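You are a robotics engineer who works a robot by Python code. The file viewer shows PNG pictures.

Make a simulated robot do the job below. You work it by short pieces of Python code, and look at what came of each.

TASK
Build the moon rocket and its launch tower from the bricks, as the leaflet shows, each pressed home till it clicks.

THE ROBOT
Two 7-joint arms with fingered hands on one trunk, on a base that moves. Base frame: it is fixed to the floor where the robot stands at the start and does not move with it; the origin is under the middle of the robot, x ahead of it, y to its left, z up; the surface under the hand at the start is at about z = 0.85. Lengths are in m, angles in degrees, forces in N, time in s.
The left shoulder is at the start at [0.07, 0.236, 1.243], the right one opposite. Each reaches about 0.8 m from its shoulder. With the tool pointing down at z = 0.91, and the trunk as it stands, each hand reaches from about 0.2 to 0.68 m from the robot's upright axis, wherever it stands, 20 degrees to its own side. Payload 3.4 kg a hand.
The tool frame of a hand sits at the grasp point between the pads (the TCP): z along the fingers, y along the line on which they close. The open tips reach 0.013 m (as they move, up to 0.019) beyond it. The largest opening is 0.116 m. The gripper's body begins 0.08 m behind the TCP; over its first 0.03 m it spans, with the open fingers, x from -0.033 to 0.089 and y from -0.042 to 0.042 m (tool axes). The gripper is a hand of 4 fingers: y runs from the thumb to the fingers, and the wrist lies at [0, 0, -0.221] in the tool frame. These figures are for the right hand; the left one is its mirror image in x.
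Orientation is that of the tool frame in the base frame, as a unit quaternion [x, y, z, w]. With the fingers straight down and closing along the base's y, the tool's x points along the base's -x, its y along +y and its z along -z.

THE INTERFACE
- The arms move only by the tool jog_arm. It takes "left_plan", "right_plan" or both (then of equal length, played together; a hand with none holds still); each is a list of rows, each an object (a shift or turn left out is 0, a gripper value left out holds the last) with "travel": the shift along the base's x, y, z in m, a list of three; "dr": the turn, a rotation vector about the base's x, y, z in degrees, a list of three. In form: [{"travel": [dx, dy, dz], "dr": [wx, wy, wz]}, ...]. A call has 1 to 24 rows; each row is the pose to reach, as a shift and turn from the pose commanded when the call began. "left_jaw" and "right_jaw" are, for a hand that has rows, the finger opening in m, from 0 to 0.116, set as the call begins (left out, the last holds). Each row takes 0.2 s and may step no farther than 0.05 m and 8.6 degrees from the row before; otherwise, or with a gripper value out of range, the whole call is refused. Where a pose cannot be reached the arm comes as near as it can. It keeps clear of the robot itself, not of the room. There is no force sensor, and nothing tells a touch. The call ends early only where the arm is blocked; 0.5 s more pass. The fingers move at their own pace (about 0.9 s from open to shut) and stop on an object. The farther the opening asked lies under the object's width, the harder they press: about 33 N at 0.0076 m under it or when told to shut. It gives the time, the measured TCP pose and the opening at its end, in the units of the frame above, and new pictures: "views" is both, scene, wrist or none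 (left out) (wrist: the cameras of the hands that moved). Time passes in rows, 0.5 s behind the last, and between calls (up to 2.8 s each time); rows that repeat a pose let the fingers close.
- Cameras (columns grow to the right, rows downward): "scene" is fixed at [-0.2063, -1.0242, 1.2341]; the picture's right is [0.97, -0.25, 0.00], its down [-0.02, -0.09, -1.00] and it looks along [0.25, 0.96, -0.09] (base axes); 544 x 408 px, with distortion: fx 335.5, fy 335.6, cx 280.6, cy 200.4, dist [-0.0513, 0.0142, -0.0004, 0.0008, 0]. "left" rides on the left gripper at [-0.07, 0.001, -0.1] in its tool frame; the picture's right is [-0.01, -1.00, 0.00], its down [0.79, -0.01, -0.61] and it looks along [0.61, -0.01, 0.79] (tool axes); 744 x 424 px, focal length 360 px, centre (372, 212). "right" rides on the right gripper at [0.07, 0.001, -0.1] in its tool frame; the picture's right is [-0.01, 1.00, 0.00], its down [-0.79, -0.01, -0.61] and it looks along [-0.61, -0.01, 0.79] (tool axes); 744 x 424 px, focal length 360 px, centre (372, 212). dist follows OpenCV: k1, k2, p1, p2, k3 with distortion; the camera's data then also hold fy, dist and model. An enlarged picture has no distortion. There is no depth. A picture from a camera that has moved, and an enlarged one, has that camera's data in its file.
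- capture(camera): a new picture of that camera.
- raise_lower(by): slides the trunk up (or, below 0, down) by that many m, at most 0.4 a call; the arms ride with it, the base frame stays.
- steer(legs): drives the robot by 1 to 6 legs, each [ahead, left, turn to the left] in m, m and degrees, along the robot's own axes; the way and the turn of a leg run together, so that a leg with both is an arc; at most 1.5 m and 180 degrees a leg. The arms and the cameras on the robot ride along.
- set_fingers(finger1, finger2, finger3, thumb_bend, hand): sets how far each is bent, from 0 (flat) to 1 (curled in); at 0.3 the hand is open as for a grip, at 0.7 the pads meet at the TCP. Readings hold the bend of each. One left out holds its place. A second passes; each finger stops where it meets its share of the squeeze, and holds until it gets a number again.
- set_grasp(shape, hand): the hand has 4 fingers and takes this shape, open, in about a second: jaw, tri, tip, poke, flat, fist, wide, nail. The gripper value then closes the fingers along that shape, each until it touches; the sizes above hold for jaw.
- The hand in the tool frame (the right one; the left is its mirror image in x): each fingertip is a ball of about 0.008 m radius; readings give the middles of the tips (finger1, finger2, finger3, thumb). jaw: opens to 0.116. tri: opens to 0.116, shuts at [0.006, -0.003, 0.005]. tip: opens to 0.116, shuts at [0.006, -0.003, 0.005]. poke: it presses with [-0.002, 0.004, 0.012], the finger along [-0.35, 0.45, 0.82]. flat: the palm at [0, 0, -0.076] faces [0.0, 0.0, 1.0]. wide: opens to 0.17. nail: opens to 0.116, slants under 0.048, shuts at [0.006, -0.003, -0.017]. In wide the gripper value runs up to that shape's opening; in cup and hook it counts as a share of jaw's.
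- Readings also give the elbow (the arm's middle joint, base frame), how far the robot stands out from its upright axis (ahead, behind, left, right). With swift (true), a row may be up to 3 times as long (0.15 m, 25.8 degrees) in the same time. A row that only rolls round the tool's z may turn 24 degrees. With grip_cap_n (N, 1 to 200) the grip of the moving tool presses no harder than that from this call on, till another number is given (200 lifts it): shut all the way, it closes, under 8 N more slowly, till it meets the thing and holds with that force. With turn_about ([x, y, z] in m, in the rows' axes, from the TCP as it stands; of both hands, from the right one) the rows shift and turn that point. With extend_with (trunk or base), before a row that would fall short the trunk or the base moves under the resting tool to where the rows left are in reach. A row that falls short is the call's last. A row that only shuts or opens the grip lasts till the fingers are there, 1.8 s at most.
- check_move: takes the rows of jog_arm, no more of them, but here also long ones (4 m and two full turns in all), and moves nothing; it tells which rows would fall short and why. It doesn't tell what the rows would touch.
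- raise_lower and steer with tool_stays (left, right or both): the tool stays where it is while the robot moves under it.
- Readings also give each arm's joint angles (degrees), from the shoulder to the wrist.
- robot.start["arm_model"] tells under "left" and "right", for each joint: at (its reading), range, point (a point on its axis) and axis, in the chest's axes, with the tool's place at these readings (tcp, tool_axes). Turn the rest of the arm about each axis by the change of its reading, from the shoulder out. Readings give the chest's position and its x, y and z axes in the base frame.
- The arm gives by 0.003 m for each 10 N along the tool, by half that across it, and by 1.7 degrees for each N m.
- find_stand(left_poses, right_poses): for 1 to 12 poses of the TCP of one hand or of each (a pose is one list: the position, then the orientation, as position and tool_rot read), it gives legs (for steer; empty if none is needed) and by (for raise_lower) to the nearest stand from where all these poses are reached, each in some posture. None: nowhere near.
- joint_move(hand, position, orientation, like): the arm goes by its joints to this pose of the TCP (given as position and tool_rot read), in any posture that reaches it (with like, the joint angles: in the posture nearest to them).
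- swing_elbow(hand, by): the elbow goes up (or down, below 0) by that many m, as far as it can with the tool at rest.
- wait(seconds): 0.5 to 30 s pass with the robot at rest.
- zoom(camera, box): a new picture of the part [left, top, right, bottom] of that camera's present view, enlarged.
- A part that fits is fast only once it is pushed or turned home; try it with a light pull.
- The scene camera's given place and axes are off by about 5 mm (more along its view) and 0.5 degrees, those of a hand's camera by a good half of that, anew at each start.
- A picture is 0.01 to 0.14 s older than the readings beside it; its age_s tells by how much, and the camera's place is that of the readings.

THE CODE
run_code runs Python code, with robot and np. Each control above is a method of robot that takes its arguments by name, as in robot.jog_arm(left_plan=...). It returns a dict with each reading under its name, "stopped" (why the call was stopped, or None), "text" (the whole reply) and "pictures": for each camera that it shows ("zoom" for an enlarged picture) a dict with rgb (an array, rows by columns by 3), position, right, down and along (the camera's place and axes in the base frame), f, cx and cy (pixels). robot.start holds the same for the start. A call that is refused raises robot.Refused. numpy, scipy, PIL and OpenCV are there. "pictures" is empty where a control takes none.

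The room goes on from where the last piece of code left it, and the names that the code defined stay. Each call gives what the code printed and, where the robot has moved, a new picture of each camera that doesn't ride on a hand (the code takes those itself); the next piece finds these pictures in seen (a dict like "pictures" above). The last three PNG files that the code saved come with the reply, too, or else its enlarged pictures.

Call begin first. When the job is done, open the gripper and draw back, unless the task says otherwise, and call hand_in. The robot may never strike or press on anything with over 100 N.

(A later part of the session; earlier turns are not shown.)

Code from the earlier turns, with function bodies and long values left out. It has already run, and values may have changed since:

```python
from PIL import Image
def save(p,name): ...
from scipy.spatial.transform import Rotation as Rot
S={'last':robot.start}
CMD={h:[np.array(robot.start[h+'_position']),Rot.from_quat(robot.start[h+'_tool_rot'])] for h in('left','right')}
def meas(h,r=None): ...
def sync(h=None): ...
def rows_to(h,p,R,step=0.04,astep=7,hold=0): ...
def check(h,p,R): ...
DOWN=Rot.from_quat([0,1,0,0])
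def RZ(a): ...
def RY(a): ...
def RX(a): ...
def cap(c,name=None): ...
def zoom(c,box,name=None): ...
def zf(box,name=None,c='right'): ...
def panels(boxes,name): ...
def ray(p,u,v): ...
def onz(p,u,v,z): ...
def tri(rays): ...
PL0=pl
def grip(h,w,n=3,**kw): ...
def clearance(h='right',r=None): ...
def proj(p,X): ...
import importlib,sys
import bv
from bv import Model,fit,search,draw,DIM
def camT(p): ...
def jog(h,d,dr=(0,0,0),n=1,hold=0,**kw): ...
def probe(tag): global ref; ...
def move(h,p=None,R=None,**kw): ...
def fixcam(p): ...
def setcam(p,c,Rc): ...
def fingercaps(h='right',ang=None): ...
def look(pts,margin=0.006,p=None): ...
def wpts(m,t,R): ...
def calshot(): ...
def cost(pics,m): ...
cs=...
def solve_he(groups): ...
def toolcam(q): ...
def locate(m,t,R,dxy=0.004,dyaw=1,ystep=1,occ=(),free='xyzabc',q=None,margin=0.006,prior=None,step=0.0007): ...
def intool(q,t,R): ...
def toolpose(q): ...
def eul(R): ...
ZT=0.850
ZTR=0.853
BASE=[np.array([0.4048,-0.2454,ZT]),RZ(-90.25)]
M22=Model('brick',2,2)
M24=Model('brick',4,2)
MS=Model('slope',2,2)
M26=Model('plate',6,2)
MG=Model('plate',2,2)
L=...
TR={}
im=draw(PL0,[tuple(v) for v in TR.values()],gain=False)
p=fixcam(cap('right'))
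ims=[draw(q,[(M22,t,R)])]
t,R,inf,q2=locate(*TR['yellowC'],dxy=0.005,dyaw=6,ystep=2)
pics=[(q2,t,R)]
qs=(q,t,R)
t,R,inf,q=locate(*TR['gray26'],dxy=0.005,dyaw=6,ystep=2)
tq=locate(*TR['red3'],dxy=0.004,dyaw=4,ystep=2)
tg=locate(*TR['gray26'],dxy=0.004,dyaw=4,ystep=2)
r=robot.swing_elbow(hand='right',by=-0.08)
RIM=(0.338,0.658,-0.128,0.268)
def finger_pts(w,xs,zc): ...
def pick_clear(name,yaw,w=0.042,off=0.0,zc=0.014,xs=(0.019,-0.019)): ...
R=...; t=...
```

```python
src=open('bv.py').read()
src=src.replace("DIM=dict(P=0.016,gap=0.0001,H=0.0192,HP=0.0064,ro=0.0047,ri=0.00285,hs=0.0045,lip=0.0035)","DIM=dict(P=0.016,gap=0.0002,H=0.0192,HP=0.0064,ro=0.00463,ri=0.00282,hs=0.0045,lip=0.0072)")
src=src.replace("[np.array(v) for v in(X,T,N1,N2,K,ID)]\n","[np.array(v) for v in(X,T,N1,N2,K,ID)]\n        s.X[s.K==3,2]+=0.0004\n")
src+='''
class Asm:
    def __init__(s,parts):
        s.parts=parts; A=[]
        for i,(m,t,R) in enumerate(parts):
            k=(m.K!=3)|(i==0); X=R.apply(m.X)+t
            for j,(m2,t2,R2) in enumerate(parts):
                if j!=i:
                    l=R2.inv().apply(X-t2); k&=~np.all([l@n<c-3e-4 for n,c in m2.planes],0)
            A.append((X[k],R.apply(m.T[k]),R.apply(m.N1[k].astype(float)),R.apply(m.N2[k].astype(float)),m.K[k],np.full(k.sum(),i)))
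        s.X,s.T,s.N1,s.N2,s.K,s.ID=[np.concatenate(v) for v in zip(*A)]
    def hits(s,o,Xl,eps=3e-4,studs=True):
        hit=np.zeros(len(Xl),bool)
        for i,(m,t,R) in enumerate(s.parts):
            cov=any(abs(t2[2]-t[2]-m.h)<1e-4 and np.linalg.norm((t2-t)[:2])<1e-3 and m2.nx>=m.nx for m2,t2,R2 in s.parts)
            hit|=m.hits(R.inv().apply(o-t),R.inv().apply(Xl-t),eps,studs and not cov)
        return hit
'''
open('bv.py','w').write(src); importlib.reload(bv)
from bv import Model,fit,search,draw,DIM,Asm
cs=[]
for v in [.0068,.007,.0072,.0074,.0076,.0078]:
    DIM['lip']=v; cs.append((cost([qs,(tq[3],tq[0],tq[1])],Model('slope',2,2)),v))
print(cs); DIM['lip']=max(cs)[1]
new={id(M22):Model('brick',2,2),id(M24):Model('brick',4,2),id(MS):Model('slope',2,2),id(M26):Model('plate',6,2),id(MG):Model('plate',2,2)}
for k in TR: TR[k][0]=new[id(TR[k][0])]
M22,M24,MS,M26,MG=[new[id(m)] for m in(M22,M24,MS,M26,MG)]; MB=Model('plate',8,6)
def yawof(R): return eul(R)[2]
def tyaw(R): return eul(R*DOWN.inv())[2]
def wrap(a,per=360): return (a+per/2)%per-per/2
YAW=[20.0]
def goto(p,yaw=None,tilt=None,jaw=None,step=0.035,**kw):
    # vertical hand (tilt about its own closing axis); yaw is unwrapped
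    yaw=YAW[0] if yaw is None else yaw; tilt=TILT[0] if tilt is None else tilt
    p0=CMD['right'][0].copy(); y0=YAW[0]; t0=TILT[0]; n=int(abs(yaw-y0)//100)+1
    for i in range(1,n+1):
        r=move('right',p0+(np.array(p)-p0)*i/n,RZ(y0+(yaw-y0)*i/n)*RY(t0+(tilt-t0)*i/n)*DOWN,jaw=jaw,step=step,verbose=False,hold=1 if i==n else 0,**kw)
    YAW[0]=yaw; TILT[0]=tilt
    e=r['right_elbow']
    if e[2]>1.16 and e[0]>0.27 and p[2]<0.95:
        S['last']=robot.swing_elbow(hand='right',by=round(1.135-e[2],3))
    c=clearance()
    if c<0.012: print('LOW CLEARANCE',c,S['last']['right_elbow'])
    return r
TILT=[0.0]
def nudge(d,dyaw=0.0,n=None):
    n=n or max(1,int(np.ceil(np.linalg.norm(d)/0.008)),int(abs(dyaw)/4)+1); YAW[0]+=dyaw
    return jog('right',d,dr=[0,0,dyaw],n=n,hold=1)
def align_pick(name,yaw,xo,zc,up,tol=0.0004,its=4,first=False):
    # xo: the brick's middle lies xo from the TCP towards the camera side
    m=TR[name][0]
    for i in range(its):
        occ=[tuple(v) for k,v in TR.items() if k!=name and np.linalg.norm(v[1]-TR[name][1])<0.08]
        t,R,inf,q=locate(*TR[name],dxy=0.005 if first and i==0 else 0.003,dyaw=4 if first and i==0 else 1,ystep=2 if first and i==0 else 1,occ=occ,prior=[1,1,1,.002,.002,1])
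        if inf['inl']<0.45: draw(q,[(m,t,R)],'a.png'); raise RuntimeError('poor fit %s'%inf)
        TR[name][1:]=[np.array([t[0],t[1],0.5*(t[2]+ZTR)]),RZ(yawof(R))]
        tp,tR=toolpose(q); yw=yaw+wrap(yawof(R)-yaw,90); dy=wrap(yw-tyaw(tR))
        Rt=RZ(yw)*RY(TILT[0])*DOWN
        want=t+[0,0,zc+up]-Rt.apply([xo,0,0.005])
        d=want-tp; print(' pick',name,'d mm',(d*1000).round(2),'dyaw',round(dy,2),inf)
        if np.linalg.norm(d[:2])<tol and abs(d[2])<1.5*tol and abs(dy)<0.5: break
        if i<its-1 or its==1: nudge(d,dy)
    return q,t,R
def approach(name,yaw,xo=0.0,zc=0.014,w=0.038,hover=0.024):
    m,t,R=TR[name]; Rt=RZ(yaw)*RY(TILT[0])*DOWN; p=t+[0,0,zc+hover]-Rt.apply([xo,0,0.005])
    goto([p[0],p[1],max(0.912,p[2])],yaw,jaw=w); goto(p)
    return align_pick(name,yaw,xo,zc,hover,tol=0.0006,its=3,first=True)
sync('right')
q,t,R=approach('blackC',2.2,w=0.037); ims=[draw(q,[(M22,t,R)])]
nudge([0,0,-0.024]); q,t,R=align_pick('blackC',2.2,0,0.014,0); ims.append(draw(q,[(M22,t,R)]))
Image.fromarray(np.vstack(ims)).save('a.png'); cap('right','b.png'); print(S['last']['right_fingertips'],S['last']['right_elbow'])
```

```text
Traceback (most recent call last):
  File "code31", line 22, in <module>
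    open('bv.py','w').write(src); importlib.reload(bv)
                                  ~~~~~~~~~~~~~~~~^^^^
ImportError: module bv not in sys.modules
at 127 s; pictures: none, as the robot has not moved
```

```python
import types
def loadbv():
    global bv,Model,fit,search,draw,DIM,Asm
    bv=types.ModuleType('bv'); exec(open('bv.py').read(),bv.__dict__)
    Model,fit,search,draw,DIM,Asm=bv.Model,bv.fit,bv.search,bv.draw,bv.DIM,bv.Asm
loadbv()
cs=[]
for v in [.0068,.007,.0072,.0074,.0076,.0078]:
    DIM['lip']=v; cs.append((round(cost([qs,(tq[3],tq[0],tq[1])],Model('slope',2,2)),3),v))
print(cs); DIM['lip']=max(cs)[1]
new={id(M22):Model('brick',2,2),id(M24):Model('brick',4,2),id(MS):Model('slope',2,2),id(M26):Model('plate',6,2),id(MG):Model('plate',2,2)}
for k in TR: TR[k][0]=new[id(TR[k][0])]
M22,M24,MS,M26,MG=[new[id(m)] for m in(M22,M24,MS,M26,MG)]; MB=Model('plate',8,6)
def yawof(R): return eul(R)[2]
def tyaw(R): return eul(R*(RY(TILT[0])*DOWN).inv())[2]
def wrap(a,per=360): return (a+per/2)%per-per/2
YAW=[20.0]
def goto(p,yaw=None,tilt=None,jaw=None,step=0.035,**kw):
    # vertical hand (tilt about its own closing axis); yaw is unwrapped
    yaw=YAW[0] if yaw is None else yaw; tilt=TILT[0] if tilt is None else tilt
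    p0=CMD['right'][0].copy(); y0=YAW[0]; t0=TILT[0]; n=int(abs(yaw-y0)//100)+1
    for i in range(1,n+1):
        r=move('right',p0+(np.array(p)-p0)*i/n,RZ(y0+(yaw-y0)*i/n)*RY(t0+(tilt-t0)*i/n)*DOWN,jaw=jaw,step=step,verbose=False,hold=1 if i==n else 0,**kw)
    YAW[0]=yaw; TILT[0]=tilt
    e=r['right_elbow']
    if e[2]>1.16 and e[0]>0.27 and p[2]<0.95:
        S['last']=robot.swing_elbow(hand='right',by=round(1.135-e[2],3))
    c=clearance()
    if c<0.012: print('LOW CLEARANCE',c,S['last']['right_elbow'])
    return r
TILT=[0.0]
def nudge(d,dyaw=0.0,n=None):
    n=n or max(1,int(np.ceil(np.linalg.norm(d)/0.008)),int(abs(dyaw)/4)+1); YAW[0]+=dyaw
    return jog('right',d,dr=[0,0,dyaw],n=n,hold=1)
def align_pick(name,yaw,xo,zc,up,tol=0.0004,its=4,first=False):
    # xo: the brick's middle lies xo from the TCP towards the camera side
    m=TR[name][0]
    for i in range(its):
        occ=[tuple(v) for k,v in TR.items() if k!=name and np.linalg.norm(v[1]-TR[name][1])<0.08]
        t,R,inf,q=locate(*TR[name],dxy=0.005 if first and i==0 else 0.003,dyaw=4 if first and i==0 else 1,ystep=2 if first and i==0 else 1,occ=occ,prior=[1,1,1,.002,.002,1])
        if inf['inl']<0.45: draw(q,[(m,t,R)],'a.png'); raise RuntimeError('poor fit %s'%inf)
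        TR[name][1:]=[np.array([t[0],t[1],0.5*(t[2]+ZTR)]),RZ(yawof(R))]
        tp,tR=toolpose(q); yw=yaw+wrap(yawof(R)-yaw,90); dy=wrap(yw-tyaw(tR))
        Rt=RZ(yw)*RY(TILT[0])*DOWN
        want=t+[0,0,zc+up]-Rt.apply([xo,0,0.005])
        d=want-tp; print(' pick',name,'d mm',(d*1000).round(2),'dyaw',round(dy,2),inf)
        if np.linalg.norm(d[:2])<tol and abs(d[2])<1.5*tol and abs(dy)<0.5: break
        if i<its-1 or its==1: nudge(d,dy)
    return q,t,R
def approach(name,yaw,xo=0.0,zc=0.014,w=0.038,hover=0.024):
    m,t,R=TR[name]; Rt=RZ(yaw)*RY(TILT[0])*DOWN; p=t+[0,0,zc+hover]-Rt.apply([xo,0,0.005])
    goto([p[0],p[1],max(0.912,p[2])],yaw,jaw=w); goto(p)
    return align_pick(name,yaw,xo,zc,hover,tol=0.0006,its=3,first=True)
q,t,R=approach('blackC',2.2,w=0.037); ims=[draw(q,[(M22,t,R)])]
nudge([0,0,-0.024]); q,t,R=align_pick('blackC',2.2,0,0.014,0); ims.append(draw(q,[(M22,t,R)]))
Image.fromarray(np.vstack(ims)).save('a.png'); cap('right','b.png'); print(S['last']['right_fingertips'],S['last']['right_elbow'])
```

```text
[(np.float64(0.727), 0.0068), (np.float64(0.757), 0.007), (np.float64(0.725), 0.0072), (np.float64(0.707), 0.0074), (np.float64(0.679), 0.0076), (np.float64(0.654), 0.0078)]
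 pick blackC d mm [-0.8  -2.2  -0.29] dyaw 0.13 {'n': 318, 'inl': 0.84, 'rms': 0.099, 's': 0.783}
 pick blackC d mm [-0.24  0.94  0.59] dyaw 0.12 {'n': 318, 'inl': 0.84, 'rms': 0.1, 's': 0.746}
 pick blackC d mm [-0.03 -0.18  0.44] dyaw -0.26 {'n': 318, 'inl': 0.85, 'rms': 0.096, 's': 0.769}
 pick blackC d mm [-0.35  0.22  0.62] dyaw -0.27 {'n': 312, 'inl': 0.85, 'rms': 0.105, 's': 0.737}
 pick blackC d mm [-0.04 -0.03  0.33] dyaw 0.05 {'n': 311, 'inl': 0.87, 'rms': 0.107, 's': 0.741}
[[0.0186, 0.0261, 0.0051], [-0.0187, 0.0269, 0.0054], [-0.0194, -0.0247, 0.0051], [0.0187, -0.0263, 0.0038]] [0.3654, -0.1718, 1.1152]
at 133 s; pictures: scene, a.png, b.png
```

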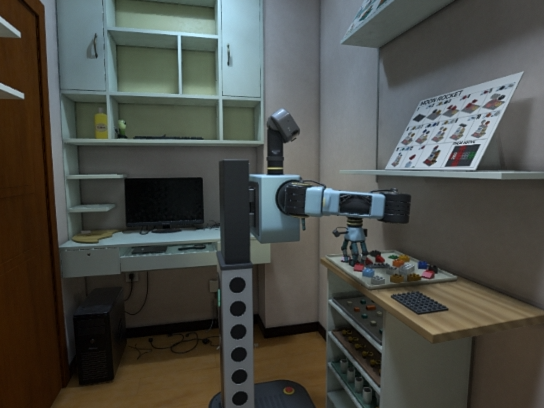

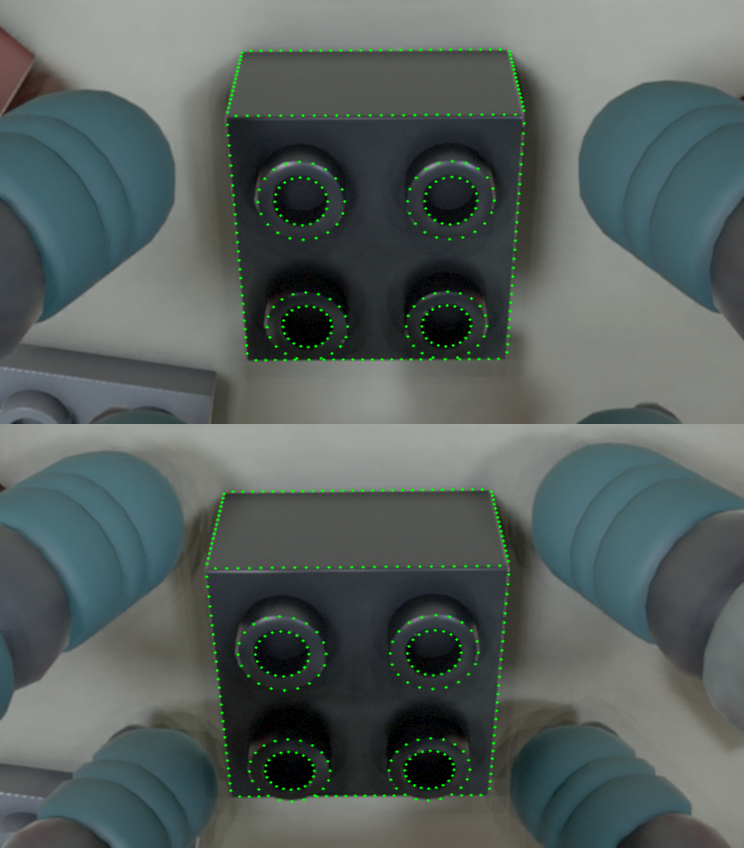

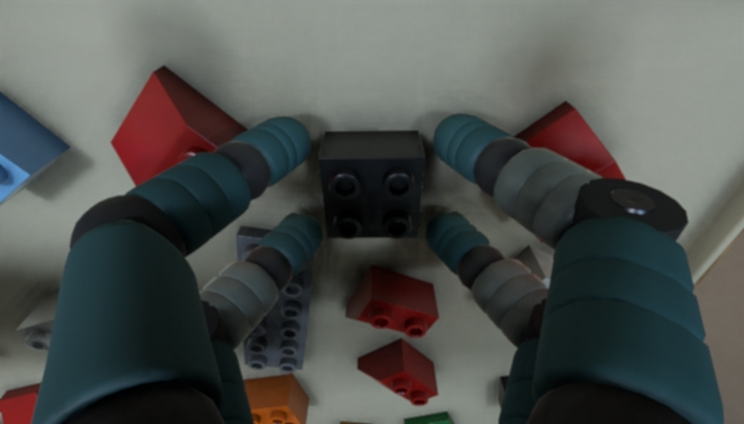

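```python
def held(m,t0,R0,dxy=0.002,occ=(),q=None,dyaw=2):
    # pose of the held piece in the tool frame, from a guess in the tool frame
    p=fixcam(cap('right')); tp,tR=toolpose(p); t=tp+tR.apply(t0); R=tR*R0
    q=look(wpts(m,t,R),0.006,p)
    t,R,inf,q=locate(m,t,R,dxy=dxy,dyaw=dyaw,ystep=1,q=q,occ=occ,step=0.0005)
    a,b=intool(q,t,R); print(' held: tool mm',(a*1000).round(2),'rot',eul(DOWN*b),inf); return a,b,q,t,R
r=grip('right',0.018,n=4,grip_cap_n=12); print(r['right_grip_width'],r['right_fingertips'])
a,b,q,t,R=held(M22,np.array([0,0,0.019]),DOWN.inv()); ims=[draw(q,[(M22,t,R)])]
r=grip('right',0.018,n=4,grip_cap_n=200); print(r['right_grip_width'],r['right_fingertips'])
a,b,q,t,R=held(M22,a,b)
nudge([0,0,0.012]); print(S['last']['right_grip_width'],S['last']['right_fingertips'])
a,b,q,t,R=held(M22,a,b); ims.append(draw(q,[(M22,t,R)])); print(t)
Image.fromarray(np.vstack(ims)).save('a.png')
```

```text
0.0153 [[0.0189, 0.0129, 0.0032], [-0.0187, 0.0129, 0.0026], [-0.0192, -0.0131, 0.0027], [0.0188, -0.0143, 0.0046]]
 held: tool mm [-3.19  1.52 19.46] rot [ 0.88 -1.4   3.36] {'n': 187, 'inl': 0.39, 'rms': 0.095, 's': 0.295}
0.0162 [[0.0193, 0.0171, 0.0049], [-0.0186, 0.0168, 0.0058], [-0.0191, -0.0168, 0.0048], [0.0178, -0.017, 0.0054]]
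 held: tool mm [-1.63  2.38 17.63] rot [-1.57  0.89  1.77] {'n': 236, 'inl': 0.36, 'rms': 0.091, 's': 0.286}
0.0164 [[0.0193, 0.0171, 0.0049], [-0.0186, 0.0168, 0.0058], [-0.0191, -0.0168, 0.0048], [0.0178, -0.017, 0.0054]]
 held: tool mm [ 0.36  0.72 18.06] rot [-5.05  2.38  2.39] {'n': 234, 'inl': 0.34, 'rms': 0.101, 's': 0.302}
[0.3988 0.1339 0.8663]
at 137 s; pictures: scene, a.png
```

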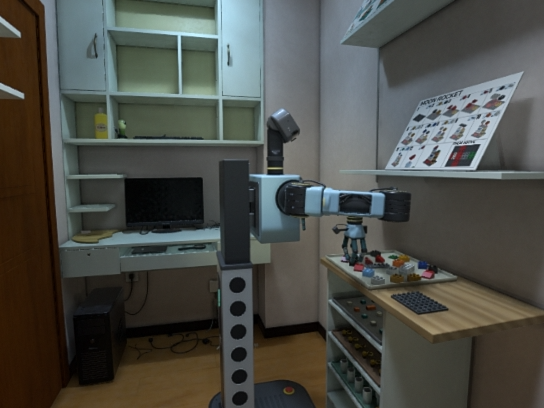

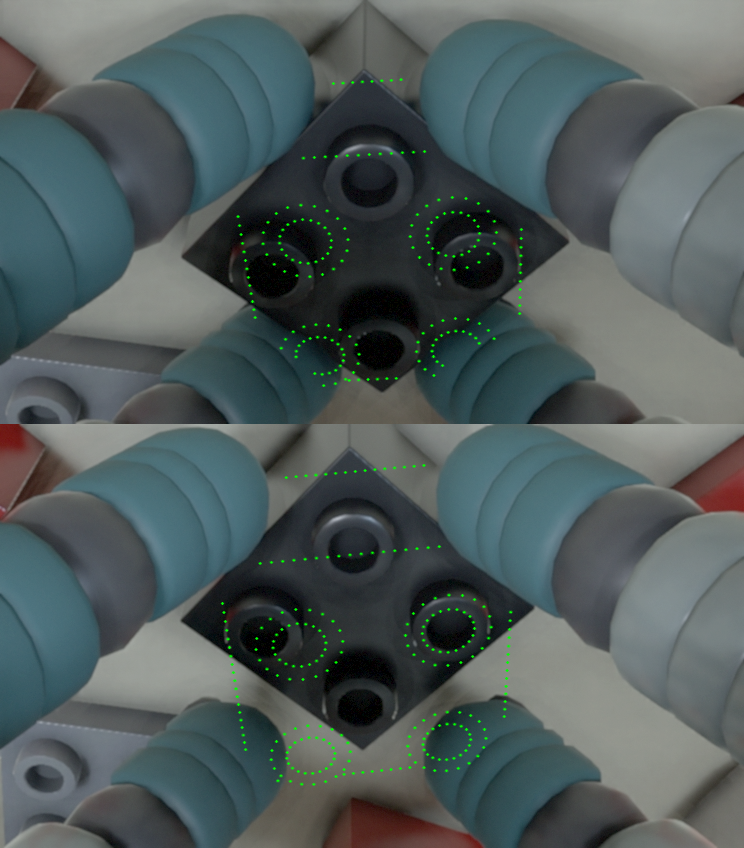

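```python
grip('right',0.024)
TR['blackC'][2]=RZ(2.2+45)
def align_pick(name,yaw,xo,zc,up,tol=0.0004,its=4,first=False):
    # xo: the brick's middle lies xo from the tips' middle towards the camera side; yaw snaps to the brick in 45 degree steps
    m=TR[name][0]
    for i in range(its):
        occ=[tuple(v) for k,v in TR.items() if k!=name and np.linalg.norm(v[1]-TR[name][1])<0.08]
        t,R,inf,q=locate(*TR[name],dxy=0.005 if first and i==0 else 0.003,dyaw=6 if first and i==0 else 2,ystep=2 if first and i==0 else 1,occ=occ,prior=[1,1,1,.002,.002,1])
        if inf['inl']<0.5: draw(q,[(m,t,R)],'a.png'); raise RuntimeError('poor fit %s'%inf)
        TR[name][1:]=[np.array([t[0],t[1],0.5*(t[2]+ZTR)]),RZ(yawof(R))]
        tp,tR=toolpose(q); yw=yaw+wrap(yawof(R)-yaw,45); dy=wrap(yw-tyaw(tR))
        Rt=RZ(yw)*RY(TILT[0])*DOWN
        want=t+[0,0,zc+up]-Rt.apply([xo,0,0.005])
        d=want-tp; print(' pick',name,'d mm',(d*1000).round(2),'dyaw',round(dy,2),inf)
        if np.linalg.norm(d[:2])<tol and abs(d[2])<1.5*tol and abs(dy)<0.5: break
        if i<its-1 or its==1: nudge(d,dy)
    return q,t,R
q,t,R=align_pick('blackC',2.2,0,0.014,0.012,first=True,its=2)
nudge([0,0,-0.012]); q,t,R=align_pick('blackC',2.2,0,0.014,0)
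a,b=intool(q,t,R)
r=grip('right',0.0,n=4); print(r['right_grip_width'],r['right_fingertips'])
a,b,q,t,R=held(M22,a,b); ims=[draw(q,[(M22,t,R)])]
nudge([0,0,0.012]); print(S['last']['right_grip_width'],S['last']['right_fingertips'])
a,b,q,t,R=held(M22,a,b); ims.append(draw(q,[(M22,t,R)])); print(t)
Image.fromarray(np.vstack(ims)).save('a.png')
for k,(m,t,R) in TR.items():
    y=eul(R)[2]
    if m is M22 or m is MG: print(k,[(round(y+a_),pick_clear(k,y+a_,w=0.021)) for a_ in(45,-45)])
```

```text
pick blackC d mm [ 0.34  0.84 -0.04] dyaw 1.9 {'n': 290, 'inl': 0.77, 'rms': 0.087, 's': 0.708}
 pick blackC d mm [ 0.35 -0.33 -0.66] dyaw -0.02 {'n': 288, 'inl': 0.74, 'rms': 0.077, 's': 0.681}
 pick blackC d mm [ 0.2  -0.44 -0.65] dyaw 0.0 {'n': 324, 'inl': 0.79, 'rms': 0.092, 's': 0.709}
 pick blackC d mm [-0.21  0.4   0.05] dyaw -0.14 {'n': 325, 'inl': 0.78, 'rms': 0.085, 's': 0.69}
 pick blackC d mm [-0.05 -0.44  0.37] dyaw -0.08 {'n': 340, 'inl': 0.78, 'rms': 0.086, 's': 0.692}
 pick blackC d mm [-0.41  0.19  0.11] dyaw -0.01 {'n': 324, 'inl': 0.77, 'rms': 0.087, 's': 0.705}
0.0 [[0.0185, 0.0062, 0.0066], [-0.0198, 0.0017, 0.0018], [-0.0186, -0.0065, 0.0051], [0.0237, -0.0004, 0.0023]]
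 held: tool mm [ 6.71  1.69 13.82] rot [ 4.86  1.49 41.44] {'n': 169, 'inl': 0.55, 'rms': 0.1, 's': 0.497}
0.0 [[0.0192, 0.0079, 0.0057], [-0.0188, -0.0003, 0.0004], [-0.019, -0.0083, 0.0058], [0.0235, 0.0024, 0.0014]]
 held: tool mm [ 6.03  1.06 14.39] rot [ 6.21  0.67 37.4 ] {'n': 222, 'inl': 0.42, 'rms': 0.088, 's': 0.37}
[0.3929 0.135  0.8693]
blackA [(57, (np.float64(-4.9), 'rim')), (-33, (np.float64(-4.8), 'rim'))]
green [(68, (np.float64(1.3), 'yellowA')), (-22, (np.float64(-1.9), 'yellowA'))]
yellowA [(35, (np.float64(-4.1), 'rim')), (-55, (np.float64(-4.0), 'rim'))]
blue [(103, (np.float64(-7.0), 'rim')), (13, (np.float64(-7.0), 'rim'))]
blackB [(102, (np.float64(-7.0), 'rim')), (12, (np.float64(-7.0), 'rim'))]
orange [(59, (np.float64(2.2), 'white24')), (-31, (np.float64(1.4), 'white24'))]
whiteA [(68, (np.float64(-4.4), 'white24')), (-22, (np.float64(-0.3), 'white24'))]
whiteB [(107, (np.float64(14.8), 'red4')), (17, (np.float64(12.5), 'red3'))]
yellowB [(54, (np.float64(1.4), 'yellowC')), (-36, (np.float64(1.4), 'rim'))]
yellowC [(71, (np.float64(6.1), 'yellowB')), (-19, (np.float64(12.1), 'yellowB'))]
blackC [(94, (np.float64(5.5), 'gray26')), (4, (np.float64(5.2), 'gray26'))]
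lblue [(80, (np.float64(14.4), 'red5')), (-10, (np.float64(8.9), 'red5'))]
whiteC [(65, (np.float64(2.5), 'rim')), (-25, (np.float64(2.5), 'rim'))]
at 144 s; pictures: scene, a.png
```

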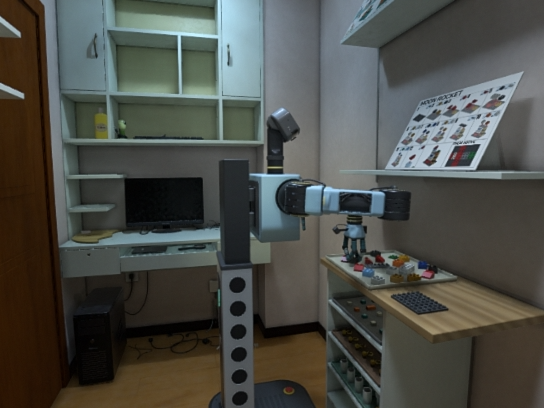

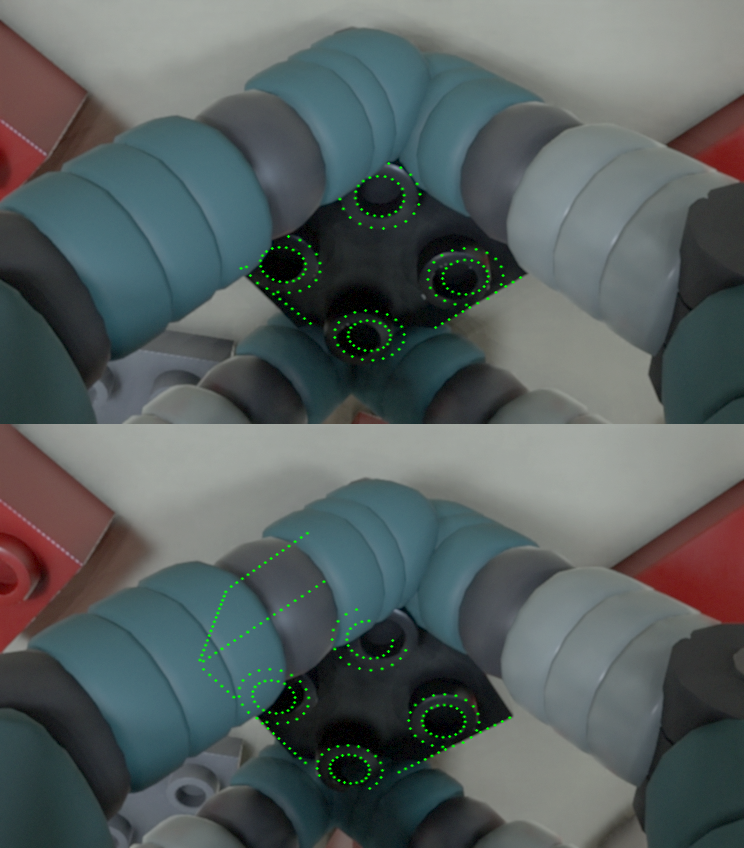

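```python
print(S['last']['right_position'],CMD['right'][0])
nudge([0,0,0.008]); grip('right',0.026)
q,t,R=align_pick('blackC',2.2,0,0.012,0.022,first=True,its=3)
nudge([0,0,-0.022]); q,t,R=align_pick('blackC',YAW[0],0,0.012,0,its=2)
a,b=intool(q,t,R); print(a*1000,S['last']['right_position']); ims=[]
for capn in (4,8):
    r=grip('right',0.0,n=4,grip_cap_n=capn); print(capn,r['right_position'],r['right_grip_width'],r['right_fingertips'],r['right_bend'])
    a,b,q,t,R=held(M22,a,b); ims.append(draw(q,[(M22,t,R)])); print(t)
Image.fromarray(np.vstack(ims)).save('a.png')
```

```text
[0.3994, 0.1346, 0.8847] [0.3995 0.1345 0.8847]
 pick blackC d mm [ 0.14 -0.68 -0.09] dyaw 8.52 {'n': 295, 'inl': 0.8, 'rms': 0.078, 's': 0.651}
 pick blackC d mm [-0.56  0.15  0.19] dyaw 0.2 {'n': 296, 'inl': 0.76, 'rms': 0.086, 's': 0.72}
 pick blackC d mm [ 0.48 -0.34 -0.18] dyaw 0.19 {'n': 296, 'inl': 0.79, 'rms': 0.086, 's': 0.707}
 pick blackC d mm [ 0.4  0.3 -0.2] dyaw 0.32 {'n': 345, 'inl': 0.79, 'rms': 0.089, 's': 0.696}
 pick blackC d mm [-0.41 -0.46  0.39] dyaw -0.23 {'n': 327, 'inl': 0.77, 'rms': 0.087, 's': 0.687}
[ 0.4483 -0.3461 16.6103] [0.4007, 0.1341, 0.8709]
4 [0.3997, 0.1341, 0.8712] 0.0001 [[0.0197, 0.0083, 0.0068], [-0.0195, 0.0082, 0.0046], [-0.0192, -0.007, 0.0051], [0.019, -0.0056, 0.0051]] [0.7, 0.69, 0.7, 0.7]
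 held: tool mm [ 0.29  1.25 15.71] rot [-0.66 -0.47 45.5 ] {'n': 190, 'inl': 0.79, 'rms': 0.097, 's': 0.652}
[0.4012 0.1346 0.855 ]
8 [0.3995, 0.1342, 0.8707] 0.0001 [[0.0191, 0.0081, 0.0047], [-0.0202, 0.0076, 0.0037], [-0.0193, -0.0063, 0.004], [0.0205, -0.0049, 0.0047]] [0.7, 0.7, 0.71, 0.7]
 held: tool mm [ 0.61  1.43 15.46] rot [-1.25 -0.07 45.26] {'n': 181, 'inl': 0.75, 'rms': 0.093, 's': 0.709}
[0.4006 0.1349 0.8547]
at 153 s; pictures: scene, a.png
```

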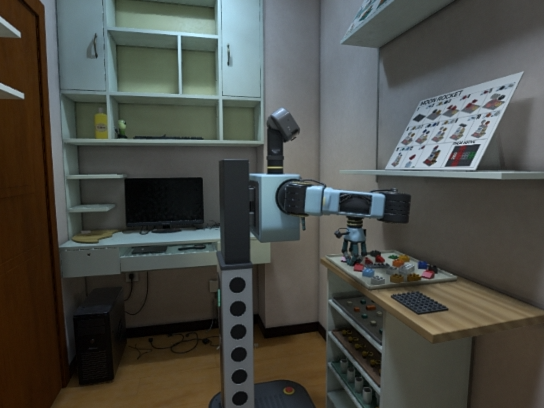

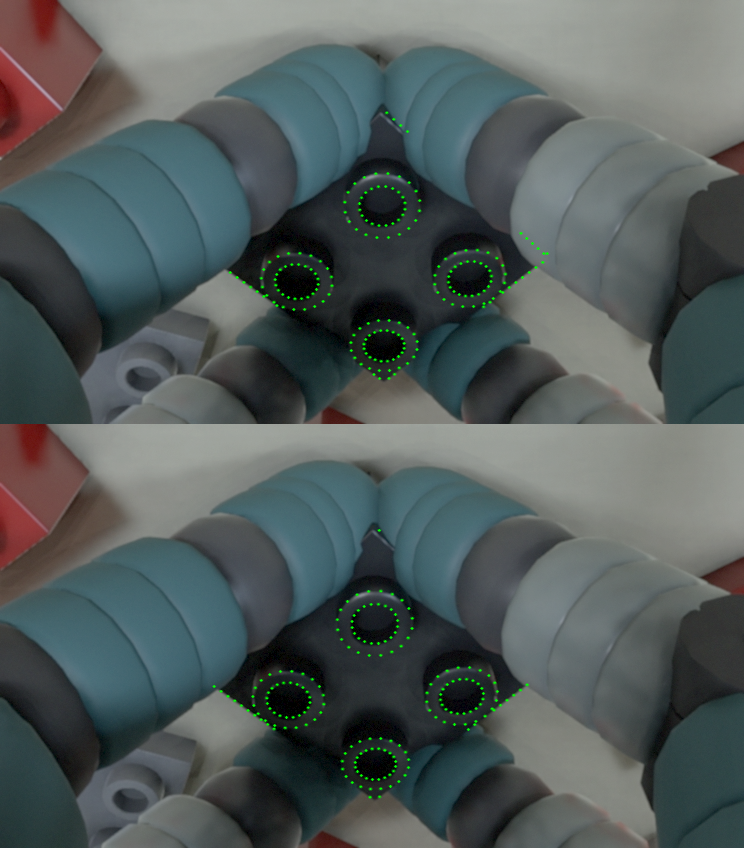

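```python
nudge([0,0,0.010]); r=S['last']; print(r['right_position'],r['right_grip_width'],r['right_fingertips'])
a,b,q,t,R=held(M22,a,b); print(t); draw(q,[(M22,t,R)],'a.png')
ps=seen['scene']; uv=proj(ps,t)[0]; print(uv); zoom('scene',[uv[0]-45,uv[1]-42,uv[0]+45,uv[1]+26],'b.png')
zoom('right',[310,140,434,211],'c.png');
```

```text
[0.4008, 0.135, 0.8805] 0.0001 [[0.0191, 0.0081, 0.0047], [-0.0202, 0.0076, 0.0037], [-0.0193, -0.0063, 0.004], [0.0205, -0.0049, 0.0047]]
 held: tool mm [ 0.64  1.35 15.43] rot [-1.21 -0.01 45.4 ] {'n': 184, 'inl': 0.75, 'rms': 0.095, 's': 0.715}
[0.3999 0.1348 0.865 ]
[356.0311 264.9609]
at 154 s; pictures: scene, a.png, b.png, c.png
```

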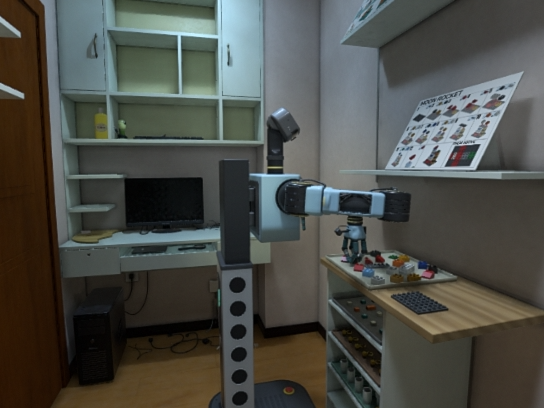

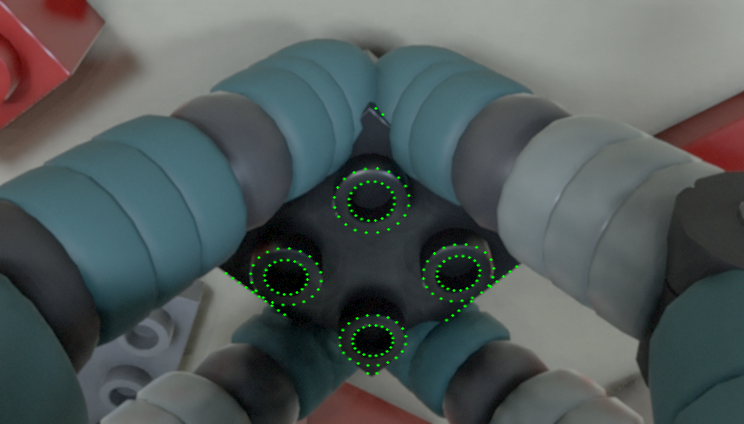

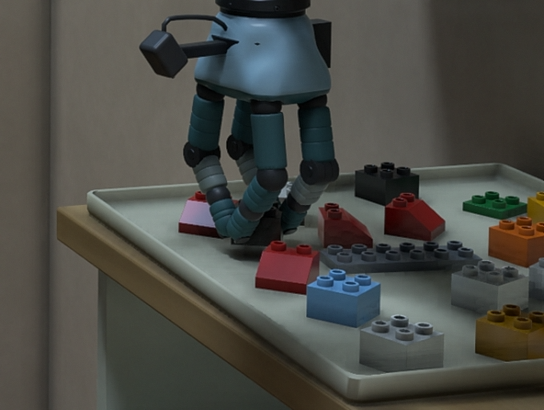

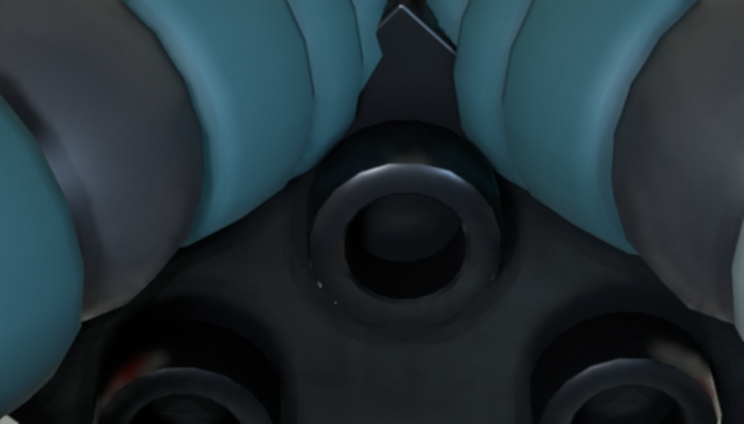

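```python
P=0.016;H=0.0192;HP=0.0064
def loc(u,v,z): return np.array([(u-3.5)*P,(v-2.5)*P,z])
PARTS=[(MB,np.zeros(3),Rot.identity())]; ASM=Asm(PARTS)
HELD={}
def measure(tl,show=None,dxy=0.003,first=False,fit_held=True):
    m=HELD['m']; p=fixcam(cap('right')); tp,tR=toolpose(p)
    th,Rh=tp+tR.apply(HELD['t']),tR*HELD['R']; tb,Rb=BASE
    q=look(wpts(m,th,Rh),0.007,p)
    seat=tb+Rb.apply(tl); W=wpts(ASM,tb,Rb); W=W[np.linalg.norm((W-seat)*[1,1,0.8],axis=1)<0.06]
    q2=look(np.vstack([W,wpts(m,th,Rh)]),0.003,p); setcam(q2,*camT(q)); q2['raw']=q['raw']
    ih=None
    if fit_held:
        th,Rh,ih,_=locate(m,th,Rh,dxy=0.002,dyaw=2,q=q,step=0.0005,occ=[(ASM,tb,Rb)])
        HELD['t'],HELD['R']=intool(q,th,Rh)
    occ=[(m,th,Rh)]
    tb,Rb,s=search(q2,ASM,tb,Rb,dxy=0.005 if first else dxy,dyaw=1 if first else 0,ystep=1,occ=occ)
    tb,Rb,ib=fit([q2,q],ASM,tb,Rb,rngs=(.0015,.001,.0008,.0005,.0003),occ=occ); ib['s']=s
    if show: Image.fromarray(np.vstack([draw(q,[(m,th,Rh),(ASM,tb,Rb)]),draw(q2,[(m,th,Rh),(ASM,tb,Rb)])])).save(show)
    if ib['inl']>0.45 and np.abs(eul(Rb)[:2]).max()<1.0: BASE[:]=[np.array([tb[0],tb[1],0.5*(tb[2]+ZT)]),RZ(yawof(Rb))]
    e=Rb.inv().apply(th-tb)-tl; Rr=Rb.inv()*Rh
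    per=360 if m is MS else (90 if m.nx==m.ny else 180)
    yl=HELD.get('yl',0); yl=yl+round((yawof(Rr)-yl)/per)*per
    er=(Rr*RZ(yl).inv()).as_rotvec(degrees=True)
    print(' off mm',(e*1000).round(2),'rot',er.round(2),'| in hand',(HELD['t']*1000).round(1),'| base',tb,eul(Rb),'| fit',ih and (ih['n'],ih['inl']),(ib['n'],ib['inl']))
    return dict(e=e,er=er,Rb=Rb,tb=tb,th=th,Rh=Rh,tp=toolpose(q)[0],ih=ih,ib=ib,q=q,q2=q2)
def correct(M,gap,rot=True,gain=1.0,z=True):
    d=M['Rb'].apply(np.array([0,0,gap])-M['e'])*[gain,gain,1 if z else 0]; dr=-M['Rb'].apply(M['er']) if rot else np.zeros(3)
    arm=M['th']-M['tp']; d=d+arm-Rot.from_rotvec(dr,degrees=True).apply(arm)
    YAW[0]+=dr[2]
    return jog('right',d,dr=dr,n=max(1,int(np.ceil(np.linalg.norm(d)/0.006)),int(np.linalg.norm(dr)/4)+1),hold=1)
def align_place(tl,gap,tol=0.0003,its=6,first=False,show=None):
    for i in range(its):
        M=measure(tl,first=first and i==0,show=show)
        if M['ib']['inl']<0.4 or M['ih']['inl']<0.45: measure(tl,show='a.png'); raise RuntimeError('poor fit')
        if np.linalg.norm(M['e'][:2])<tol and abs(M['e'][2]-gap)<0.0007 and np.abs(M['er']).max()<0.6: return M
        if i<its-1: correct(M,gap,rot=np.abs(M['er']).max()>0.3,gain=1.0 if np.linalg.norm(M['e'][:2])>0.001 else 0.7)
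    return M
def carry(tl,yaw,yl=0,gap=0.016,zsafe=None):
    # yaw: wanted hand heading (roughly); lift, travel, come down to gap above the seat
    m=HELD['m']; HELD['yl']=yl; per=360 if m is MS else (90 if m.nx==m.ny else 180)
    rel=yawof(RY(TILT[0])*DOWN*HELD['R']); yaw=yaw+wrap(yawof(BASE[1])+yl-rel-yaw,per)
    Rt=RZ(yaw)*RY(TILT[0])*DOWN; seat=BASE[0]+BASE[1].apply(tl); end=seat+[0,0,gap]-Rt.apply(HELD['t'])
    drop=-(Rt.apply(HELD['t']))[2]
    top=ZT+max(t[2]+m_.h for m_,t,R in PARTS)+0.0045; zs=max(top+0.012+drop,0.915,end[2])
    p=CMD['right'][0].copy(); goto([p[0],p[1],max(0.912,p[2])],step=0.012)
    goto([min(p[0],0.41),min(p[1],-0.08) if p[0]<0.45 else p[1]*0.5-0.04,0.915])
    p=CMD['right'][0].copy(); goto([0.405,-0.08,zs],yaw) if zs<0.935 else (goto([0.40,-0.06,0.92]),goto([0.40,-0.08,zs],yaw))
    goto([end[0],end[1],zs]); goto(end,step=0.01); print('hand yaw',round(yaw,1),S['last']['right_joint angles'])
HELD.update(m=M22,t=a,R=b,name='blackC'); TR.pop('blackC')
tl=loc(2.5,2.5,HP); carry(tl,-45)
M=align_place(tl,0.016,tol=0.0008,first=True,its=2); correct(M,0.0062)
M=align_place(tl,0.0062,show='a.png')
```

```text
hand yaw -45.7 [78.9, 96.9, -84.9, 119.9, 88.1, -84.1, -21.2]
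 off mm [ 1.39  1.74 15.68] rot [ 0.57 -1.11  0.11] | in hand [ 0.1  1.5 15.8] | base [ 0.4041 -0.2451  0.8504] [ -0.1   -0.07 -90.24] | fit (180, 0.87) (956, 0.79)
 off mm [ 0.35 -0.19 15.95] rot [ 0.48 -0.22  0.2 ] | in hand [-0.1  1.5 15.9] | base [ 0.4035 -0.2451  0.8496] [ -0.01  -0.04 -90.32] | fit (175, 0.88) (971, 0.77)
 off mm [ 0.17 -0.21  6.17] rot [-0.6   0.12 -0.33] | in hand [-0.2  1.5 16.1] | base [ 0.4042 -0.2452  0.8508] [ -0.03   0.04 -90.18] | fit (179, 0.85) (915, 0.68)
 off mm [ 0.05 -0.11  5.95] rot [-0.18  0.26  0.18] | in hand [ 0.1  1.5 15.9] | base [ 0.4044 -0.2458  0.8493] [  0.14  -0.02 -90.35] | fit (177, 0.84) (885, 0.68)
at 166 s; pictures: scene, a.png
```

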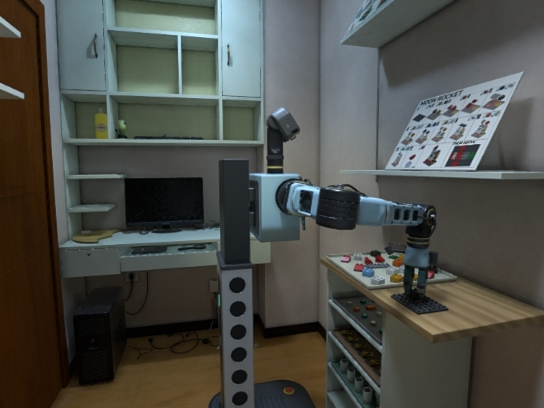

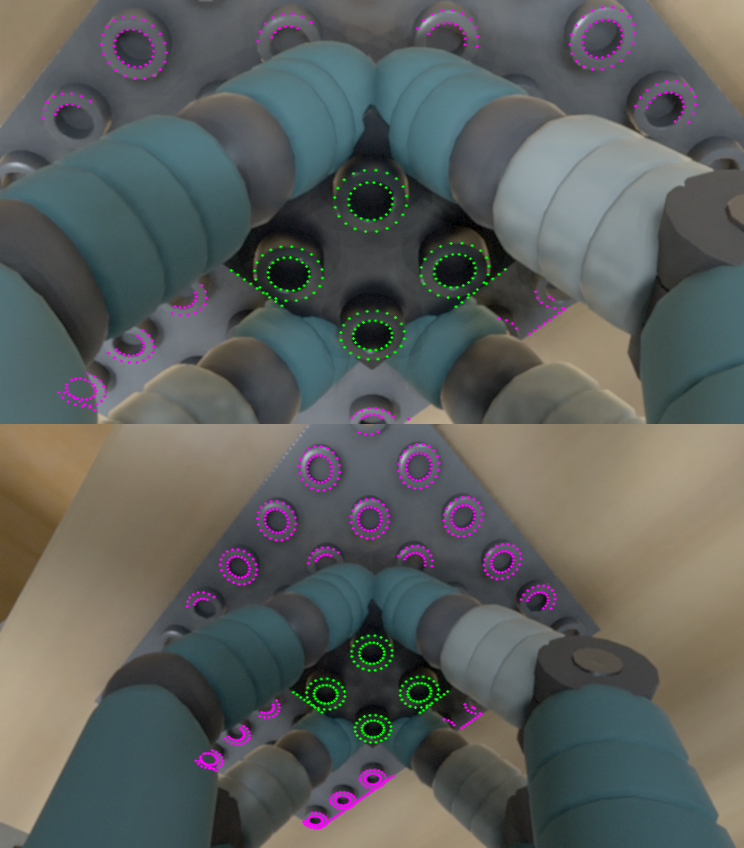

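```python
z0=CMD['right'][0][2]; g0=M['e'][2]
def down(dz,show=None):
    r=jog('right',[0,0,-dz],n=max(1,int(np.ceil(dz/0.002))),hold=1)
    print('cmd gap mm',round((g0+CMD['right'][0][2]-z0)*1000,1),'tips',np.array(r['right_fingertips'])[:,2].mean().round(4),r['right_grip_width'],end='')
    return measure(tl,show=show)
for dz in (0.002,0.002,0.002,0.002): M=down(dz,'a.png')
```

```text
cmd gap mm 3.9 tips 0.0043 0.0001 off mm [-0.01  0.12  4.54] rot [0.15 0.13 0.15] | in hand [-0.1  1.6 16. ] | base [ 0.4037 -0.2449  0.8492] [  0.05   0.22 -90.17] | fit (175, 0.82) (863, 0.7)
cmd gap mm 1.9 tips 0.0043 0.0001 off mm [-0.09  0.08  3.51] rot [ 0.09 -0.01  0.12] | in hand [-0.1  1.5 15.9] | base [ 0.4049 -0.245   0.8498] [ -0.01   0.09 -90.23] | fit (179, 0.83) (879, 0.64)
cmd gap mm -0.1 tips 0.0043 0.0001 off mm [-0.1   0.01  3.12] rot [ 0.08 -0.03 -0.03] | in hand [-0.1  1.4 15.8] | base [ 0.4043 -0.2463  0.8513] [  0.13  -0.04 -90.22] | fit (185, 0.84) (842, 0.62)
cmd gap mm -2.1 tips 0.0043 0.0001 off mm [0.16 0.5  2.5 ] rot [ 0.82 -0.45  0.33] | in hand [-0.6  1.6 15.9] | base [ 0.4054 -0.2452  0.8506] [ -0.02  -0.05 -90.22] | fit (188, 0.8) (860, 0.64)
at 168 s; pictures: scene, a.png
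```

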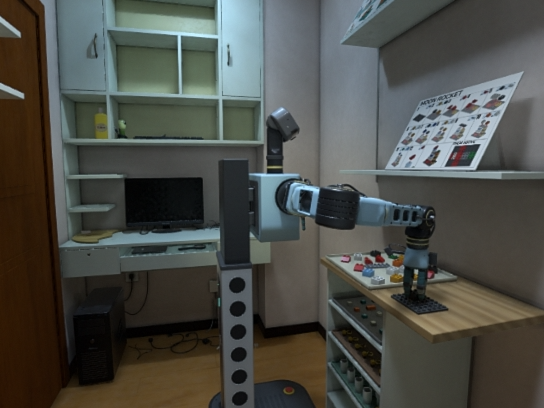

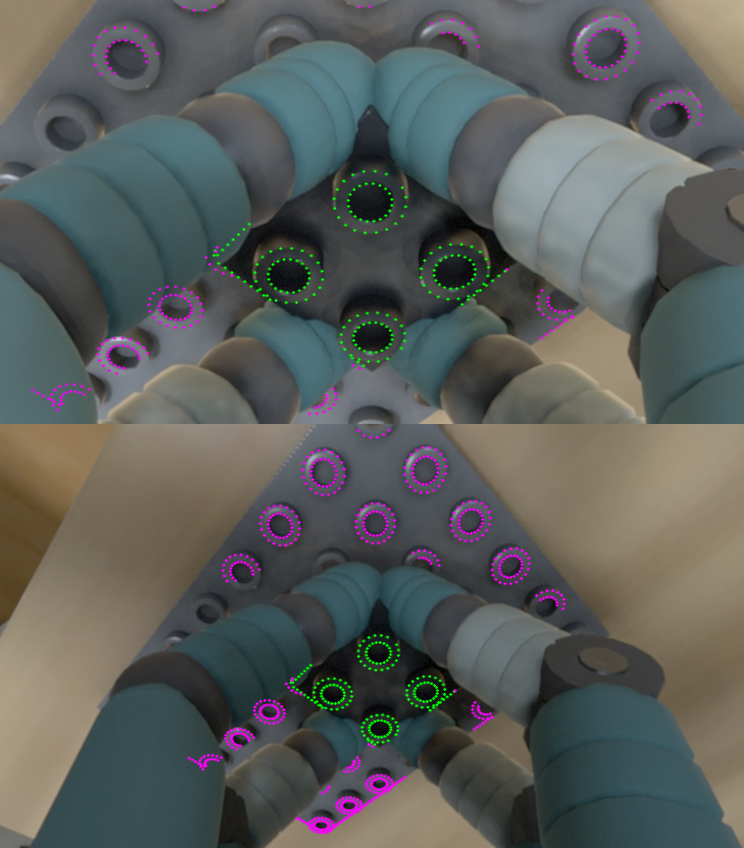

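```python
for dz in (0.002,0.002,0.0015):
    M=down(dz,'a.png')
    if M['e'][2]<0.0004: break
```

```text
cmd gap mm -4.1 tips 0.0043 0.0001 off mm [-0.01  0.28  2.07] rot [ 0.6  -0.2   0.17] | in hand [-0.4  1.4 15.7] | base [ 0.4052 -0.2446  0.8509] [  0.16   0.19 -90.29] | fit (184, 0.83) (857, 0.65)
cmd gap mm -6.1 tips 0.0043 0.0001 off mm [-0.17  0.1   2.07] rot [0.45 0.15 0.13] | in hand [-0.1  1.3 15.5] | base [ 0.4052 -0.2447  0.8509] [  0.15   0.2  -90.29] | fit (183, 0.85) (857, 0.64)
cmd gap mm -7.6 tips 0.0043 0.0001 off mm [-0.29  0.03  2.16] rot [0.44 0.32 0.2 ] | in hand [-0.   1.1 15.3] | base [ 0.4052 -0.2446  0.8509] [  0.16   0.17 -90.3 ] | fit (183, 0.85) (864, 0.65)
at 170 s; pictures: scene, a.png
```

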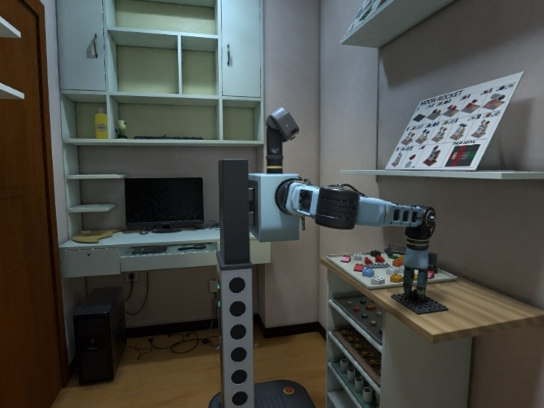

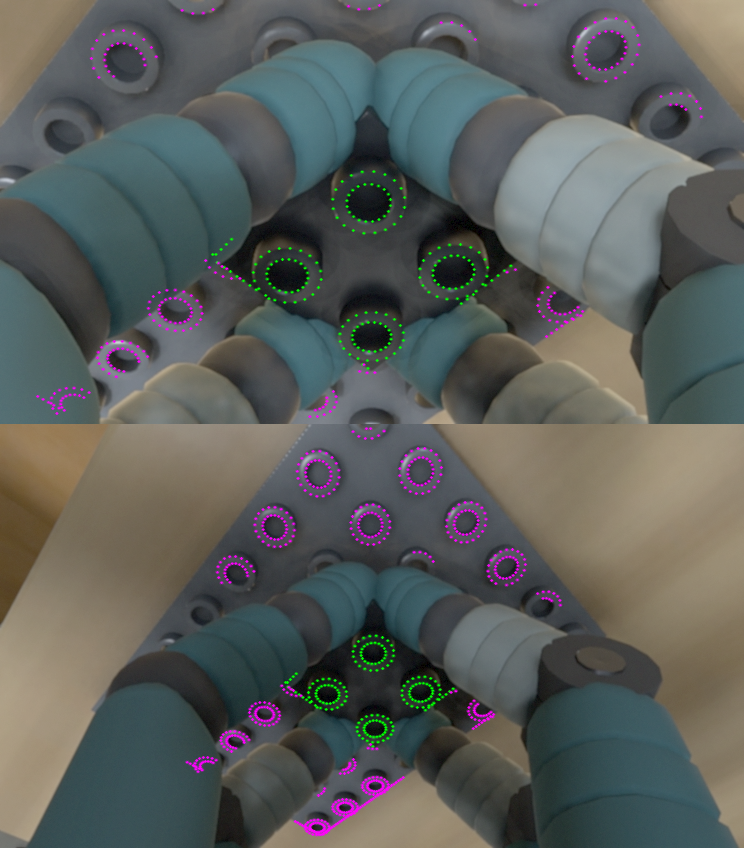

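```python
M=down(-0.0095)
grip('right',0.030,grip_cap_n=200); nudge([0,0,0.012])
def inspect(m,tl,yl=0,show=None,parts=None,dxy=0.003):
    A=Asm(parts) if parts else ASM
    p=fixcam(cap('right')); tb,Rb=BASE; th=tb+Rb.apply(tl+[0,0,0.0008]); Rh=Rb*RZ(yl)
    q=look(wpts(m,th,Rh),0.008,p); W=wpts(A,tb,Rb); W=W[np.linalg.norm((W-th)*[1,1,0.8],axis=1)<0.06]
    q2=look(np.vstack([W,wpts(m,th,Rh)]),0.003,p); setcam(q2,*camT(q)); q2['raw']=q['raw']
    tb,Rb,s=search(q2,A,tb,Rb,dxy=dxy,dyaw=1,ystep=1,occ=[(m,th,Rh)]); th=tb+Rb.apply(tl+[0,0,0.0008])
    tb,Rb,ib=fit([q2,q],A,tb,Rb,rngs=(.0015,.001,.0008,.0005,.0003),occ=[(m,th,Rh)])
    th=tb+Rb.apply(tl); Rh=Rb*RZ(yl)
    th,Rh,s=search(q,m,th+[0,0,0.0015],Rh,dxy=0.0025,dyaw=0,step=0.0004,axes=[[0,0,1],q['right']],occ=[(A,tb,Rb)])
    th,Rh,ih=fit(q,m,th,Rh,rngs=(.001,.0008,.0005,.0003),occ=[(A,tb,Rb)],kinds=(0,1,2))
    e=Rb.inv().apply(th-tb)-tl; er=(Rb.inv()*Rh*RZ(yl).inv()).as_rotvec(degrees=True)
    if ib['inl']>0.45 and np.abs(eul(Rb)[:2]).max()<1.0: BASE[:]=[np.array([tb[0],tb[1],0.5*(tb[2]+ZT)]),RZ(yawof(Rb))]
    print(' placed: off mm',(e*1000).round(2),'rot',er.round(2),'| base',tb,eul(Rb),'| fit',(ih['n'],ih['inl']),(ib['n'],ib['inl']))
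    if show: Image.fromarray(np.vstack([(255*(q['rgb']/255)**0.6).astype(np.uint8),draw(q2,[(m,th,Rh),(A,tb,Rb)])])).save(show)
    return dict(e=e,er=er,Rb=Rb,tb=tb,th=th,Rh=Rh,tp=toolpose(q)[0],ih=ih,ib=ib,q=q,q2=q2)
def sceneview(X,name=None,w=91):
    ps=robot.start['pictures']['scene']; d=np.array(X)-ps['position']; x,y=d@ps['right']/(d@ps['along']),d@ps['down']/(d@ps['along']); r2=x*x+y*y; k=1-0.0513*r2+0.0142*r2*r2
    u,v=ps['cx']+ps['f']*x*k,ps['cy']+ps['f']*y*k; return zoom('scene',[u-w/2,v-w*0.375,u+w/2,v+w*0.375],name)
M=inspect(M22,tl,show='a.png'); sceneview(BASE[0]+[0,0,0.02],'b.png');
```

```text
cmd gap mm 1.9 tips 0.0043 0.0001 off mm [-0.19  0.1   2.04] rot [0.56 0.16 0.3 ] | in hand [-0.1  1.3 15.6] | base [ 0.404  -0.2454  0.8496] [  0.11   0.11 -90.2 ] | fit (176, 0.84) (865, 0.65)
 placed: off mm [0.18 0.31 1.31] rot [ 0.32  0.2  -0.23] | base [ 0.4042 -0.2457  0.8508] [ -0.05   0.01 -90.5 ] | fit (302, 0.86) (1311, 0.67)
at 173 s; pictures: scene, a.png, b.png
```

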